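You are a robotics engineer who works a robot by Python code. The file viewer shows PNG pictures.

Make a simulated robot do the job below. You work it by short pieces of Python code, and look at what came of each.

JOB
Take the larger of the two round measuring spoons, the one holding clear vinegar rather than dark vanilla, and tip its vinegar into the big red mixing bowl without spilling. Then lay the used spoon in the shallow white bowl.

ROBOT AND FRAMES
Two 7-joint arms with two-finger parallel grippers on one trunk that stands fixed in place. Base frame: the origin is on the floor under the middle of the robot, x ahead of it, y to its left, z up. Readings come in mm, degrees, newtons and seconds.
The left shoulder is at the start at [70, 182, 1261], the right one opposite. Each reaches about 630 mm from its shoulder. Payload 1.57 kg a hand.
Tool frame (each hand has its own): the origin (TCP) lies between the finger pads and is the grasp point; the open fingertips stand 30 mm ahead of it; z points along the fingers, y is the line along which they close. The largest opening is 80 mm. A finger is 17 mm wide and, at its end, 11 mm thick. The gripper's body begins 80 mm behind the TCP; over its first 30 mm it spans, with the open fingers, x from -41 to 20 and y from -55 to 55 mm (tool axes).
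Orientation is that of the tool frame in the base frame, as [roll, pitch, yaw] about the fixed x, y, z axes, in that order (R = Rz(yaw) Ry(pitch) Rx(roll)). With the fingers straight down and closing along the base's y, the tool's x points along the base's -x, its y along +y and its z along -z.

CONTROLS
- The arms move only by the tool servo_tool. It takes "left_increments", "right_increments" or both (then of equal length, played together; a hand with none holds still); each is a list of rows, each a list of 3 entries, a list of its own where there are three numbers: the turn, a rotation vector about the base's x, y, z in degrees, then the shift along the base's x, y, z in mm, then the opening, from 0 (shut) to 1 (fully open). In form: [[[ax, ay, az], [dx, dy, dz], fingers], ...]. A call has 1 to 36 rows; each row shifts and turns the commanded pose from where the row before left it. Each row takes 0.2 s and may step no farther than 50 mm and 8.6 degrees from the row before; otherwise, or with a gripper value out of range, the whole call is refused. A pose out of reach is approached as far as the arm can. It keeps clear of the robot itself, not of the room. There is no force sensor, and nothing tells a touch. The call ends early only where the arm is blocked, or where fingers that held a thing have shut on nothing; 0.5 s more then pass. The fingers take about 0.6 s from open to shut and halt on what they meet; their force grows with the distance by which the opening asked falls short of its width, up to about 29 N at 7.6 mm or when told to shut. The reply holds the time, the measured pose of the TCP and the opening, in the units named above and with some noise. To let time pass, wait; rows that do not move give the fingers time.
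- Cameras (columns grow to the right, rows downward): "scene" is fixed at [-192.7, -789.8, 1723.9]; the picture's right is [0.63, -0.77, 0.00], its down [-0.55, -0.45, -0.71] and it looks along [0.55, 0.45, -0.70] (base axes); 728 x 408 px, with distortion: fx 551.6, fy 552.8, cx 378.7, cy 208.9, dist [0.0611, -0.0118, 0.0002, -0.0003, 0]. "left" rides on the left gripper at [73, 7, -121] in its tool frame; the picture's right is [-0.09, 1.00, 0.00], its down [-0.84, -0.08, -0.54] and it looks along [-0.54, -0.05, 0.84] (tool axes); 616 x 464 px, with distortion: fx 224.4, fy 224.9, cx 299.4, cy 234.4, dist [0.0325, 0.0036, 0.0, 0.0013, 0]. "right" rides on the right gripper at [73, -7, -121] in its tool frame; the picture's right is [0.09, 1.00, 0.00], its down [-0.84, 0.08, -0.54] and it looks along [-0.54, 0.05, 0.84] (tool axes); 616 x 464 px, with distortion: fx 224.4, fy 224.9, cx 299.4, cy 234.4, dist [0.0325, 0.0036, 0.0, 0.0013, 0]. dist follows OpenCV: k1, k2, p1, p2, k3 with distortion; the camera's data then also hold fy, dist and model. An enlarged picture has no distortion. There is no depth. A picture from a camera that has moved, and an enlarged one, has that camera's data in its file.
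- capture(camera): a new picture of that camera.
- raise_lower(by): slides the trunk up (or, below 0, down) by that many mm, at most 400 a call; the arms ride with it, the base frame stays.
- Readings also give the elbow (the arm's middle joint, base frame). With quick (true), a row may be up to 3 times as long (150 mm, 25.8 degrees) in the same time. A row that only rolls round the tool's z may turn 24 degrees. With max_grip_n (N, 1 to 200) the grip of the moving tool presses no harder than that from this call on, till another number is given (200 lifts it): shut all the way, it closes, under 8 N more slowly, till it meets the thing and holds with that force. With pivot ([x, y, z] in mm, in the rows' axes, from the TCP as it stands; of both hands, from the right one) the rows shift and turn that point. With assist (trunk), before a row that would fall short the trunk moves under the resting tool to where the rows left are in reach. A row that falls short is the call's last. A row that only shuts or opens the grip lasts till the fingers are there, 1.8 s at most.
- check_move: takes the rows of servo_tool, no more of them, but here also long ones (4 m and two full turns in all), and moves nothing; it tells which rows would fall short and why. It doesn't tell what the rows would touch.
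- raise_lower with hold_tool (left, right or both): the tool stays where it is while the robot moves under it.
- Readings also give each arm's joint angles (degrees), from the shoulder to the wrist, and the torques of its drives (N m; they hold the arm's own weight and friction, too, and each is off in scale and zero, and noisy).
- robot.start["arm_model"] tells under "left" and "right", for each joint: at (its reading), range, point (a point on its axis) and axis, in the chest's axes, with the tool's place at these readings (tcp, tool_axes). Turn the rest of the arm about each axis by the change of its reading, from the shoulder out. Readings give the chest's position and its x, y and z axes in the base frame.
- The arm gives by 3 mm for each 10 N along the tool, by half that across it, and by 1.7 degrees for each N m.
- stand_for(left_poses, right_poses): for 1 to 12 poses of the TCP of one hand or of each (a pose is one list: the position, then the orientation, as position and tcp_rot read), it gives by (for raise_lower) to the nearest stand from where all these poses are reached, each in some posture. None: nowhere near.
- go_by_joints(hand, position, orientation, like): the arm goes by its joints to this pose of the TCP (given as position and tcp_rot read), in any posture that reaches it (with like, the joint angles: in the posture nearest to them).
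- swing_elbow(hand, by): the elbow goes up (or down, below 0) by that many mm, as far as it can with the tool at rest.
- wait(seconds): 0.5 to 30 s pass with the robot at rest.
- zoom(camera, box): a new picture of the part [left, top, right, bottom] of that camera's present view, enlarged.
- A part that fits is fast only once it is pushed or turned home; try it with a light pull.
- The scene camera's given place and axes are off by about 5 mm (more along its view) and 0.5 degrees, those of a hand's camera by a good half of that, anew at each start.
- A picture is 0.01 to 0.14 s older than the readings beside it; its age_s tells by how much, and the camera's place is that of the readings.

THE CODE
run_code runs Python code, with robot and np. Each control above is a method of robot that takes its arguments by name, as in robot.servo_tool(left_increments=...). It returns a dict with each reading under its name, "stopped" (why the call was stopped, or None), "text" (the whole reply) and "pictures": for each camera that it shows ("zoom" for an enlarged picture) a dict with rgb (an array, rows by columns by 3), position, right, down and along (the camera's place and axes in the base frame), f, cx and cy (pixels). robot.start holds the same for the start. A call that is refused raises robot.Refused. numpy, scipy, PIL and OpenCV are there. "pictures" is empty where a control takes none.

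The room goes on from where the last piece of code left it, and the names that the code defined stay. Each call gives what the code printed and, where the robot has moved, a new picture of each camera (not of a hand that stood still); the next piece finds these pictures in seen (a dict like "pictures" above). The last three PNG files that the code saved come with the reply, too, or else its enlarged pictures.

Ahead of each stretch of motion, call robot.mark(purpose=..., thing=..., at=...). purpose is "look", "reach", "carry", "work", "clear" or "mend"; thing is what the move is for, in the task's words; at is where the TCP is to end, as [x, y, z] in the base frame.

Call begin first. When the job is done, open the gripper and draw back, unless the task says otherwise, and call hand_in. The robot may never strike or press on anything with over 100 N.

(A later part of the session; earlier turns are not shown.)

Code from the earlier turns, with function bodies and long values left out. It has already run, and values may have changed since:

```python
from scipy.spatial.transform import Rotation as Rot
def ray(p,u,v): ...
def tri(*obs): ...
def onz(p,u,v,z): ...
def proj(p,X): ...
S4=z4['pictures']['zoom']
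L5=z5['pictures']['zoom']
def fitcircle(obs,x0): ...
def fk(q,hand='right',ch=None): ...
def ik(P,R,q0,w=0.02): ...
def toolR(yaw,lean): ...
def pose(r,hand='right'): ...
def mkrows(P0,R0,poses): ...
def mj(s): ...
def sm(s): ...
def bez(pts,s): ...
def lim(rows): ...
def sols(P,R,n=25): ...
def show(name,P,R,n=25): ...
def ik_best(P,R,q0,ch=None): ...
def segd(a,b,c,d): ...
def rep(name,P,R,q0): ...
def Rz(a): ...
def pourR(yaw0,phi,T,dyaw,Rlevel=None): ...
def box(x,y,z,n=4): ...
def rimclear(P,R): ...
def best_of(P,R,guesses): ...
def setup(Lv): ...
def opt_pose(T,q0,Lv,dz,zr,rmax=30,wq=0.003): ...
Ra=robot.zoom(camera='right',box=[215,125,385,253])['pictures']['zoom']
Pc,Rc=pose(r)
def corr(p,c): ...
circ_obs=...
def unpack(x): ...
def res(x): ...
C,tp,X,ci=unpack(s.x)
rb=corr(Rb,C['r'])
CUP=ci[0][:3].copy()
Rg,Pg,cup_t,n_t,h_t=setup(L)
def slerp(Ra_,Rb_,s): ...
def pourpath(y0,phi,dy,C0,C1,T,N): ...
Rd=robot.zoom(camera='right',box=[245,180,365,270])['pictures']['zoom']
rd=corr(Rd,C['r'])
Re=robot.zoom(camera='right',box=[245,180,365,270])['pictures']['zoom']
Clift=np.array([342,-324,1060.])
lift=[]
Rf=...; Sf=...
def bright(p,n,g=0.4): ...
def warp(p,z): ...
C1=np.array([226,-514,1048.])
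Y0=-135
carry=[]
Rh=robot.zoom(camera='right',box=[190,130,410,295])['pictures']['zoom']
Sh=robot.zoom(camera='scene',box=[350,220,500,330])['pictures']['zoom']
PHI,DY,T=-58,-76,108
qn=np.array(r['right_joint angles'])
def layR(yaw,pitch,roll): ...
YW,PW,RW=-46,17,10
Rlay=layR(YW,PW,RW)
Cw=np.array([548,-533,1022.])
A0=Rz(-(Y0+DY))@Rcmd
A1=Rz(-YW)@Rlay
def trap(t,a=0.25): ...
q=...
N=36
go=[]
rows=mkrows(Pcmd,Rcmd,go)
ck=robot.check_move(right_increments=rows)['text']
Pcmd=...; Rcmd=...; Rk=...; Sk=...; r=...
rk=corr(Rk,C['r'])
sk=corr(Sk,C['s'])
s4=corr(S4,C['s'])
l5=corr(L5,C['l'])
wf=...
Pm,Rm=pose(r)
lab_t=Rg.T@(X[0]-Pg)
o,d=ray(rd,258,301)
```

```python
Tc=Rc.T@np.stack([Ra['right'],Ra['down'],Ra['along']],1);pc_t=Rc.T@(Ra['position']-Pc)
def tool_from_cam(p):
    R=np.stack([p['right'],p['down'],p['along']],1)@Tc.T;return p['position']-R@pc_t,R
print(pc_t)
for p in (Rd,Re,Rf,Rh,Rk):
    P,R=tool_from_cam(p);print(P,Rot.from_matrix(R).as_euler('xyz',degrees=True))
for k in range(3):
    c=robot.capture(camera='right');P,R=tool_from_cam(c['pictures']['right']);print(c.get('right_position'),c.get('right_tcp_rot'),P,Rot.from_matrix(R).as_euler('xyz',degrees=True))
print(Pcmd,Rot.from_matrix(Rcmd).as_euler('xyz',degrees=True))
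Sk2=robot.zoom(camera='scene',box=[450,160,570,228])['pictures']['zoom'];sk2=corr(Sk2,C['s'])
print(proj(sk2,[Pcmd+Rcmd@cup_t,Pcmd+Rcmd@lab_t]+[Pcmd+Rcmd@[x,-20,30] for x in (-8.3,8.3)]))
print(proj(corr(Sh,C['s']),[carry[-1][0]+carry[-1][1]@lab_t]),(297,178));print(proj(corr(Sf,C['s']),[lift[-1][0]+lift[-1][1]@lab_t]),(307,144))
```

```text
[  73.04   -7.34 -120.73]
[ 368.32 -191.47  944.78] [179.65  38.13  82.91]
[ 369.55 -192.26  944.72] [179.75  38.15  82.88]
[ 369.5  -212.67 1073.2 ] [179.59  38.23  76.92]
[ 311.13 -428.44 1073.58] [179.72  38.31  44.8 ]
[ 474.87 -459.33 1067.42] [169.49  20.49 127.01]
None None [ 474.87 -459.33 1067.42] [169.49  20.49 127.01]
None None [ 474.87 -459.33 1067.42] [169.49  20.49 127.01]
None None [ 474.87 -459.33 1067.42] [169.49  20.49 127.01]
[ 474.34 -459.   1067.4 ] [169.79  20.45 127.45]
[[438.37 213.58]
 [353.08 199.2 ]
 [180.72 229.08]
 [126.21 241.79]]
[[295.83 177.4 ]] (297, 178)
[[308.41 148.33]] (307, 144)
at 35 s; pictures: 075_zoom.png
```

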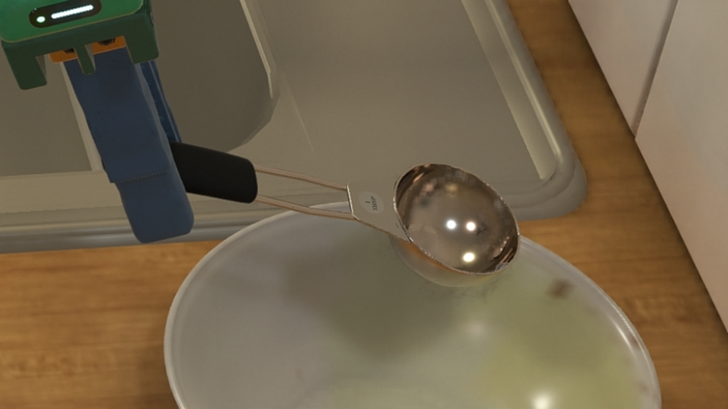

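```python
robot.mark(purpose='carry',thing='used measuring spoon into the shallow white bowl',at=(Pcmd+[0,0,-88]).tolist())
r=robot.raise_lower(by=-76);print(r['text'])
Rl=robot.zoom(camera='right',box=[190,150,410,315])['pictures']['zoom']
Sl=robot.zoom(camera='scene',box=[440,185,570,258])['pictures']['zoom']
Ll=robot.zoom(camera='left',box=[0,190,130,288])['pictures']['zoom']
```

```text
clock: 36.5
left_position: [292.0, 81.9, 1187.2]
left_tcp_rot: [-180.0, 0.0, -179.9]
left_opening: 80.0
left_joint angles: [134.5, 27.1, -90.3, 94.3, -47.9, 105.4, -106.7]
left_joint torques: [4.07, 1.01, 1.51, -1.89, -0.01, 0.01, -0.02]
left_elbow: [217.0, 262.5, 1328.3]
right_position: [475.2, -459.7, 991.8]
right_tcp_rot: [169.5, 20.3, 127.5]
right_opening: 16.6
right_joint angles: [100.3, 55.6, -113.8, 42.6, -78.9, 61.5, -143.2]
right_joint torques: [5.69, -0.52, 2.11, -0.77, 0.01, -0.43, 0.02]
right_elbow: [210.7, -351.3, 1201.3]
trunk travel left (down, up): [-823.0, 117.0]
chest position: [3.2, -2.3, 1186.3]
chest axes: [[1.0, 0.0, -0.0026], [0.0, 1.0, 0.0016], [0.0026, -0.0016, 1.0]]
at 37 s; pictures: scene, right, left, 077_zoom.png, 078_zoom.png, 079_zoom.png
```

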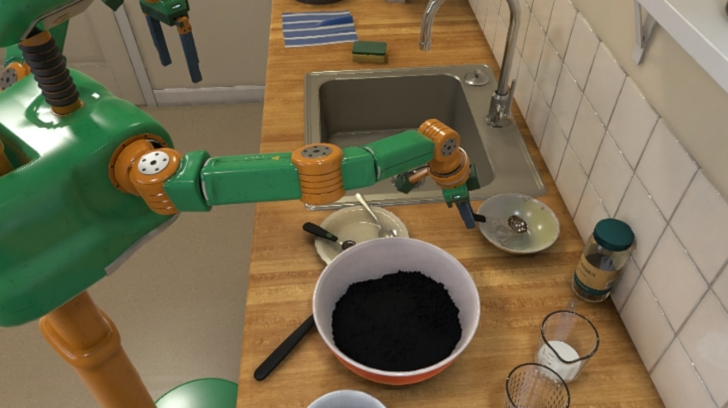

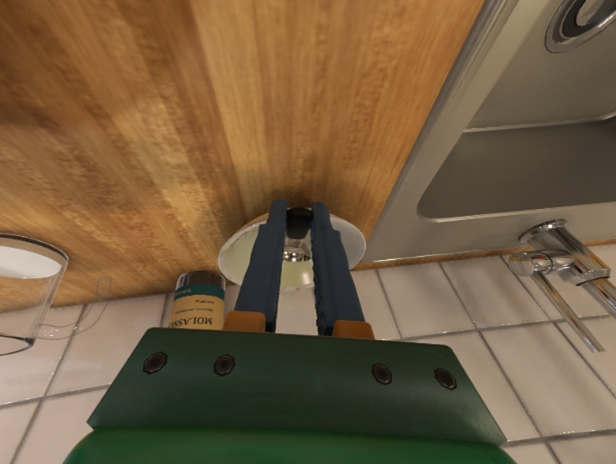

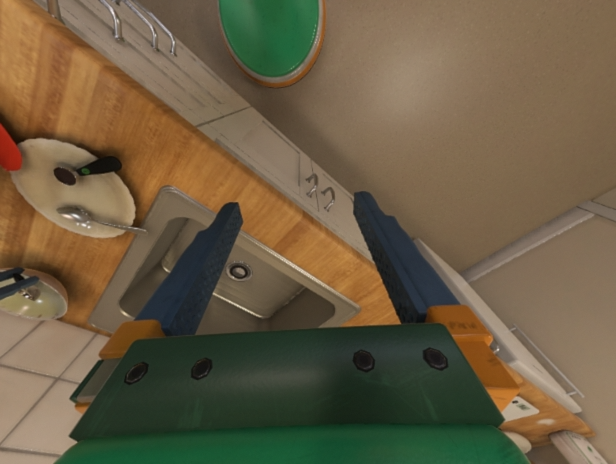

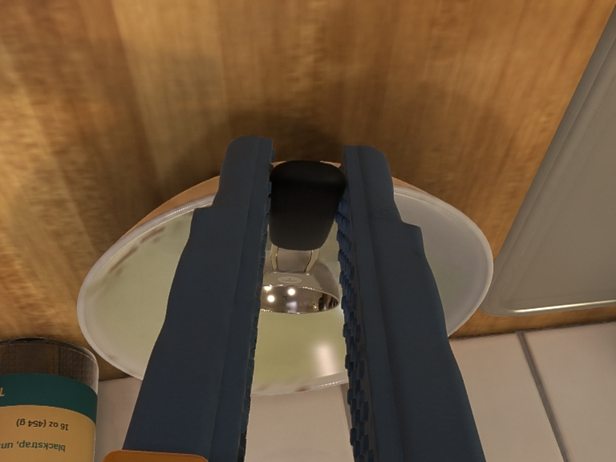

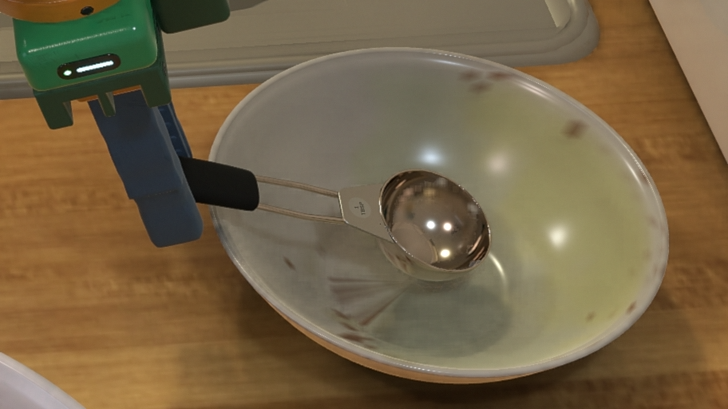

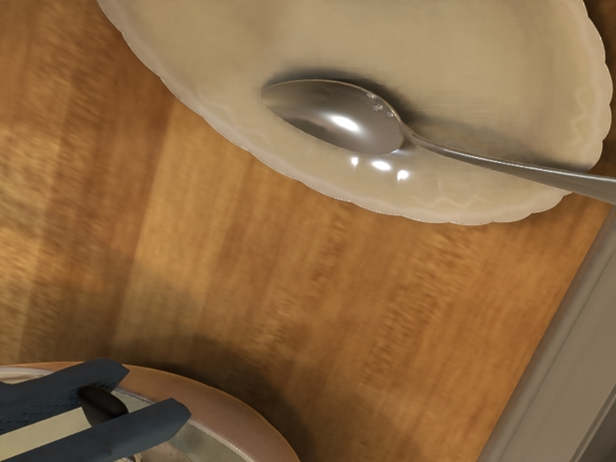

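```python
rl=corr(Rl,C['r']);sl=corr(Sl,C['s'])
Pm,Rm=tool_from_cam(Rl)
lab,e=tri((sl,360,209),(rl,291,279));print(lab,e,Pm+Rm@lab_t)
off=lab-(Pm+Rm@lab_t)
cup=Pm+Rm@cup_t+off;h=Rm@h_t;n=Rm@n_t
print('cup',cup,'gap floor',cup[2]-20.8-910.7)
for d in (70,75,80,85,90):
    p=cup-h*d-n*5.5;print(d,p,np.hypot(*(p-wf[0][:3])[:2]),p[2]-952)
for x in (-8.3,8.3):
    for y in (-25,-9,9,25):
        p=Pm+off+Rm@[x,y,30];print(x,y,np.hypot(*(p-wf[0][:3])[:2]).round(1),(p[2]-952).round(1))
print(fitcircle([(s4,circ_obs['white'][0][2]),(rl,[(78,305),(95,265),(130,232),(180,207),(440,200),(480,232),(494,268),(475,310),(300,391),(110,362)])],[551,-535,952,78]))
Lm=robot.zoom(camera='left',box=[0,255,100,330])['pictures']['zoom']
```

```text
[ 533.47 -516.68  952.32] [0.96 0.96] [ 529.45 -512.13  955.16]
cup [ 552.69 -537.04  944.54] gap floor 13.044802313407672
70 [ 505.55 -487.29  959.84] 65.95161474736285 7.844754794053756
75 [ 502.21 -483.86  961.31] 70.73322564912971 9.307160128262922
80 [ 498.88 -480.44  962.77] 75.51487885342358 10.769565462472087
85 [ 495.54 -477.02  964.23] 80.29656680291008 12.23197079668114
90 [ 492.2  -473.59  965.69] 85.07828363919653 13.694376130890305
-8.3 -25 87.7 8.9
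-8.3 -9 84.0 11.7
-8.3 9 83.4 14.7
-8.3 25 86.0 17.5
8.3 -25 102.2 3.1
8.3 -9 99.3 5.9
8.3 9 99.0 9.0
8.3 25 101.3 11.7
(array([ 551.39, -535.3 ,  952.89,   79.45]), np.float64(1.4444335660957122))
at 37 s; pictures: 081_zoom.png
```

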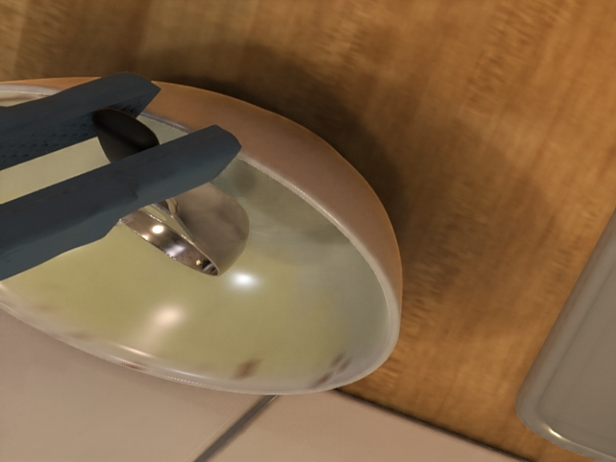

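```python
ax=np.array([np.cos(np.radians(YW+90)),np.sin(np.radians(YW+90)),0])
Rfin=Rot.from_rotvec(ax*np.radians(1.2)).as_matrix()@Rm
piv_t=cup_t-82*h_t
Pfin=Pm+Rm@piv_t+np.array([0,0,-12.])-Rfin@piv_t
print(Pfin-Pm,(Pfin+Rfin@cup_t)-(Pm+Rm@cup_t))
N=5
rows=mkrows(Pm,Rm,[(Pm+(Pfin-Pm)*sm(i/N),slerp(Rm,Rfin,sm(i/N)),0) for i in range(1,N+1)])
ck=robot.check_move(right_increments=rows)['text'];print(ck)
if ck.startswith('every row'):
    robot.mark(purpose='carry',thing='used measuring spoon into the shallow white bowl',at=Pfin.tolist())
    r=robot.servo_tool(right_increments=rows);print(r['text'])
    Rn=robot.zoom(camera='right',box=[190,150,410,315])['pictures']['zoom']
    Sn=robot.zoom(camera='scene',box=[440,185,570,258])['pictures']['zoom']
    Ln=robot.zoom(camera='left',box=[0,255,100,330])['pictures']['zoom']
```

```text
[  0.32  -0.33 -11.46] [ -0.36   0.37 -13.64]
every row is in reach
clock: 38.0
left_position: [290.8, 81.0, 1185.8]
left_tcp_rot: [-180.0, 0.0, -179.8]
left_opening: 80.0
left_joint angles: [134.3, 26.9, -90.4, 94.3, -48.1, 105.2, -106.8]
left_joint torques: [4.06, -0.02, 1.59, -2.21, 0.03, 0.05, -0.09]
left_elbow: [215.8, 260.5, 1329.6]
right_position: [474.7, -459.7, 980.8]
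right_tcp_rot: [169.5, 19.4, 127.2]
right_opening: 16.6
right_joint angles: [97.1, 53.6, -112.8, 38.0, -76.6, 61.1, -145.5]
right_joint torques: [4.6, -1.08, 1.45, -0.54, 0.11, 0.02, 0.04]
right_elbow: [217.2, -345.8, 1191.2]
right joints allow a turn about the tool's z of: [320.0, -20.0]
trunk travel left (down, up): [-823.0, 117.0]
chest position: [2.3, -1.0, 1185.8]
chest axes: [[1.0, 0.0, -0.002], [0.0, 1.0, 0.0009], [0.002, -0.0009, 1.0]]
at 38 s; pictures: scene, right, 084_zoom.png, 085_zoom.png, 086_zoom.png
```

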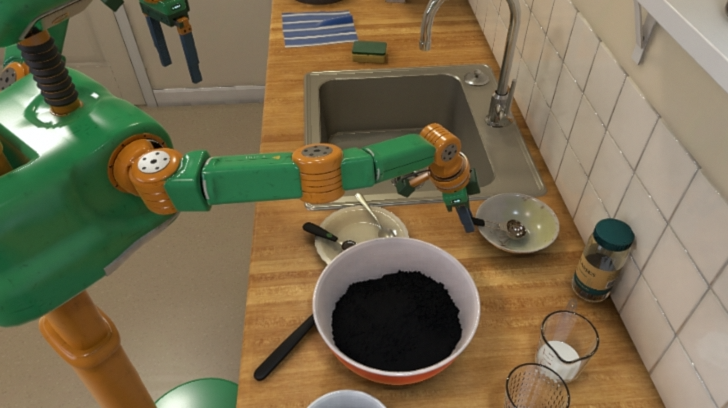

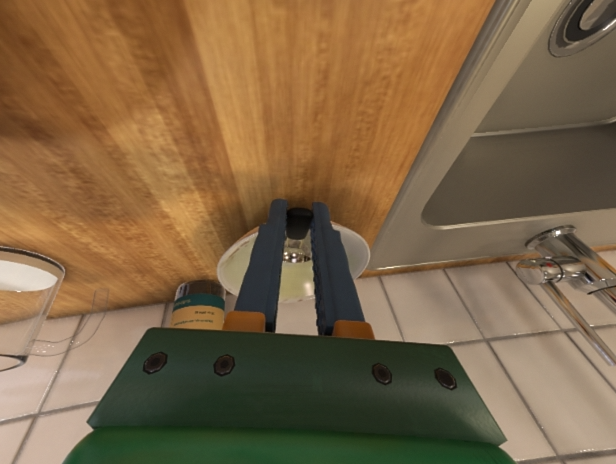

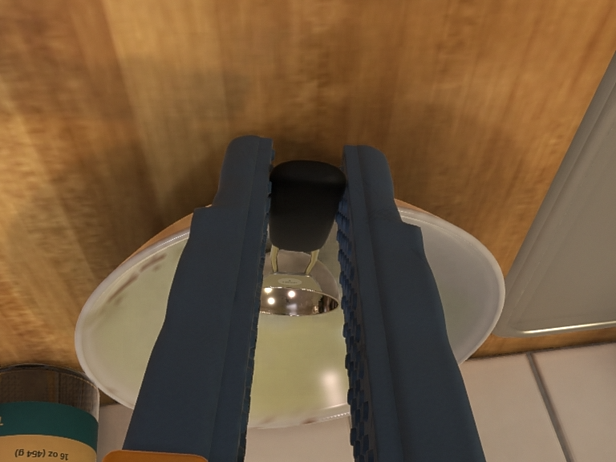

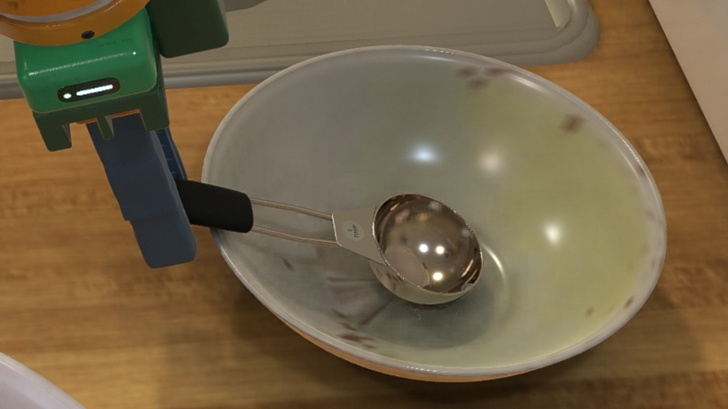

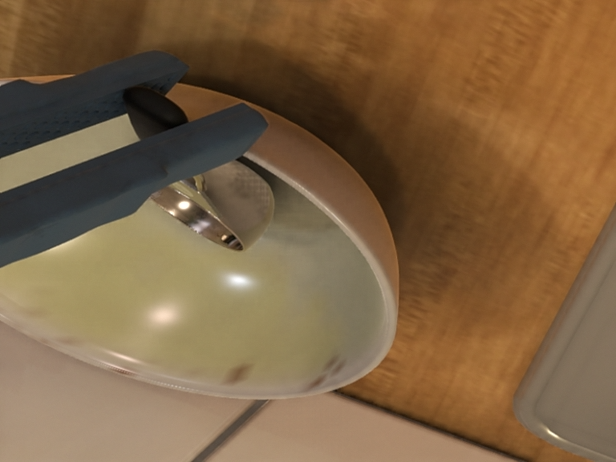

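```python
Pm,Rm=pose(r)
Pend=Pm-95*Rm[:,2]+np.array([-25,20,10.])
N=8
ps=[(Pm,Rm,g) for g in (0.17,0.22,0.28,0.36,0.42,0.42)]+[(bez([Pm,Pm-55*Rm[:,2],Pend],sm(i/N)),Rm,0.42+0.58*sm((i-2)/(N-2))) for i in range(1,N+1)]
rows=mkrows(Pm,Rm,ps)
ck=robot.check_move(right_increments=rows)['text'];print(ck)
if ck.startswith('every row'):
    robot.mark(purpose='clear',thing='used measuring spoon in the shallow white bowl',at=Pend.tolist())
    r=robot.servo_tool(right_increments=rows);print(r['text'])
    Ro=robot.zoom(camera='right',box=[200,100,400,250])['pictures']['zoom']
    So=robot.zoom(camera='scene',box=[440,185,570,258])['pictures']['zoom']
    Sp=robot.zoom(camera='scene',box=[230,185,560,393])['pictures']['zoom']
```

```text
every row is in reach
clock: 41.8
left_position: [291.1, 82.9, 1185.5]
left_tcp_rot: [-180.0, 0.0, -179.9]
left_opening: 80.0
left_joint angles: [134.3, 26.9, -90.5, 94.2, -48.1, 105.3, -106.9]
left_joint torques: [4.5, 0.84, 1.62, -2.07, 0.03, 0.05, -0.03]
left_elbow: [217.9, 263.3, 1330.2]
right_position: [416.6, -424.4, 1078.4]
right_tcp_rot: [169.6, 19.0, 127.1]
right_opening: 79.7
right_joint angles: [124.7, 72.3, -112.6, 77.7, -92.5, 83.1, -125.2]
right_joint torques: [5.03, -3.48, 3.46, -0.02, -0.08, -0.24, 0.06]
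right_elbow: [146.9, -383.4, 1226.7]
right joints allow a turn about the tool's z of: [290.0, -40.0]
trunk travel left (down, up): [-823.0, 117.0]
chest position: [2.3, -2.1, 1186.0]
chest axes: [[1.0, 0.0, -0.0021], [0.0, 1.0, 0.0015], [0.0021, -0.0015, 1.0]]
at 42 s; pictures: scene, right, 090_zoom.png, 091_zoom.png, 092_zoom.png
```

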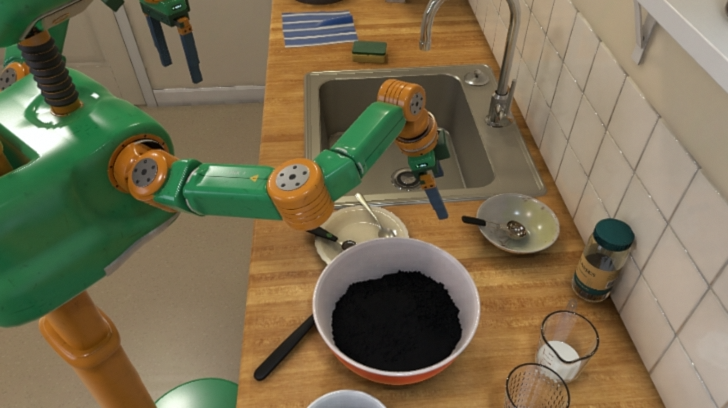

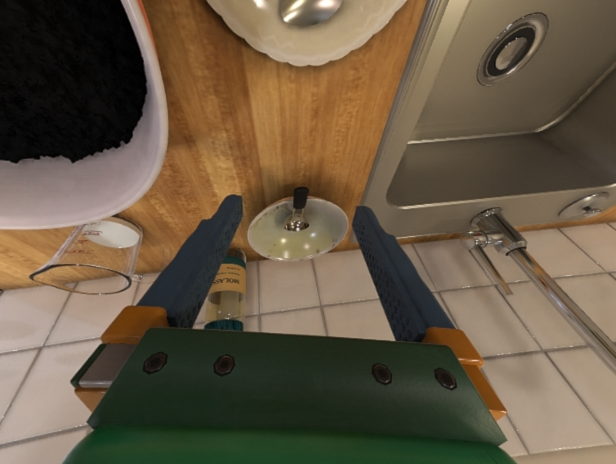

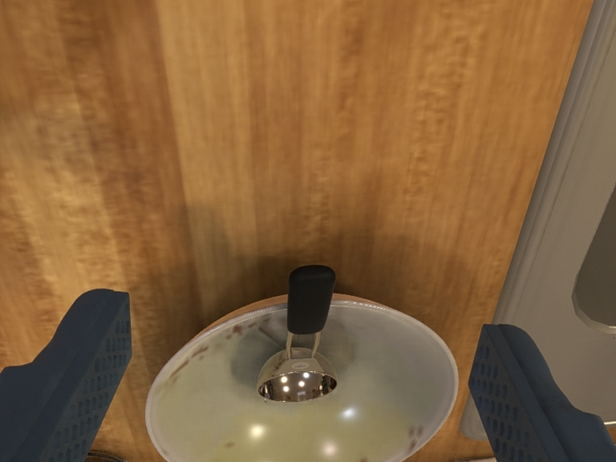

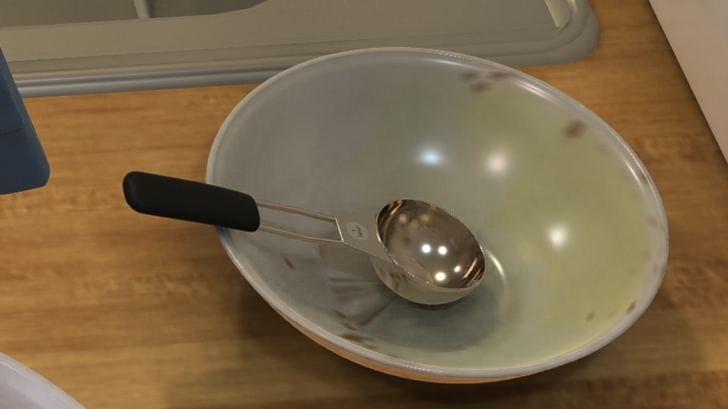

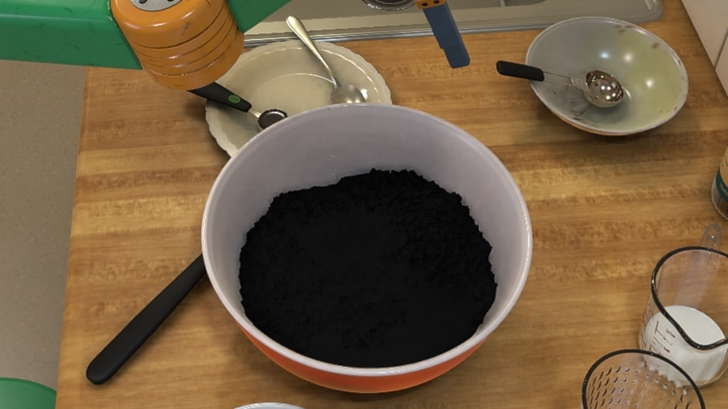

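```python
a=robot.zoom(camera='right',box=[110,0,350,180])
b=robot.zoom(camera='left',box=[0,115,170,243])
c=robot.zoom(camera='scene',box=[440,185,570,258])
```

```text
at 42 s; pictures: 094_zoom.png, 095_zoom.png, 096_zoom.png
```

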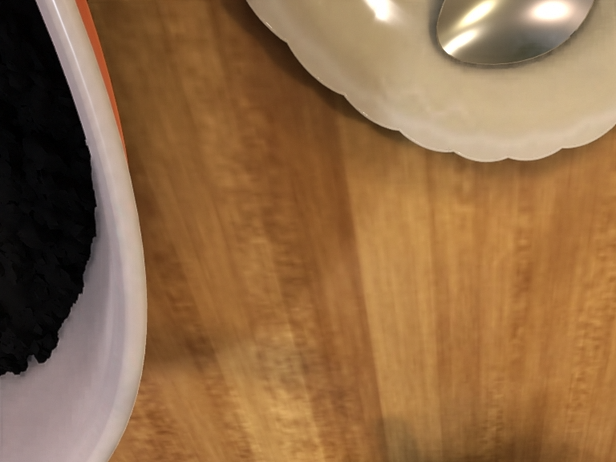

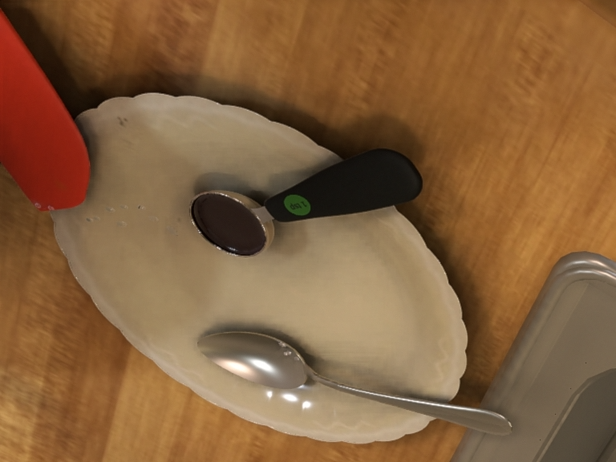

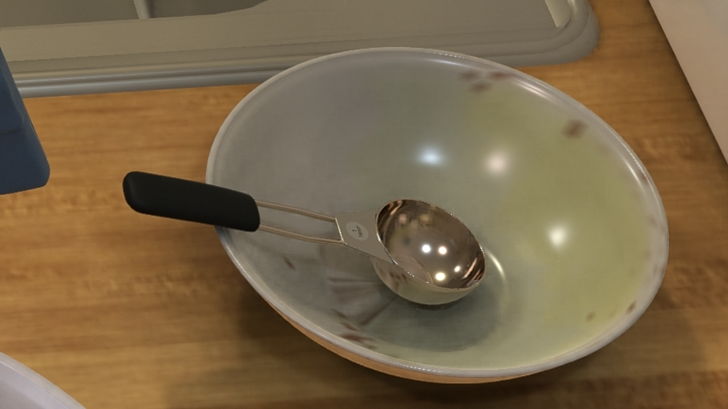

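Request:
hand_in()

```text
Handed in.
```

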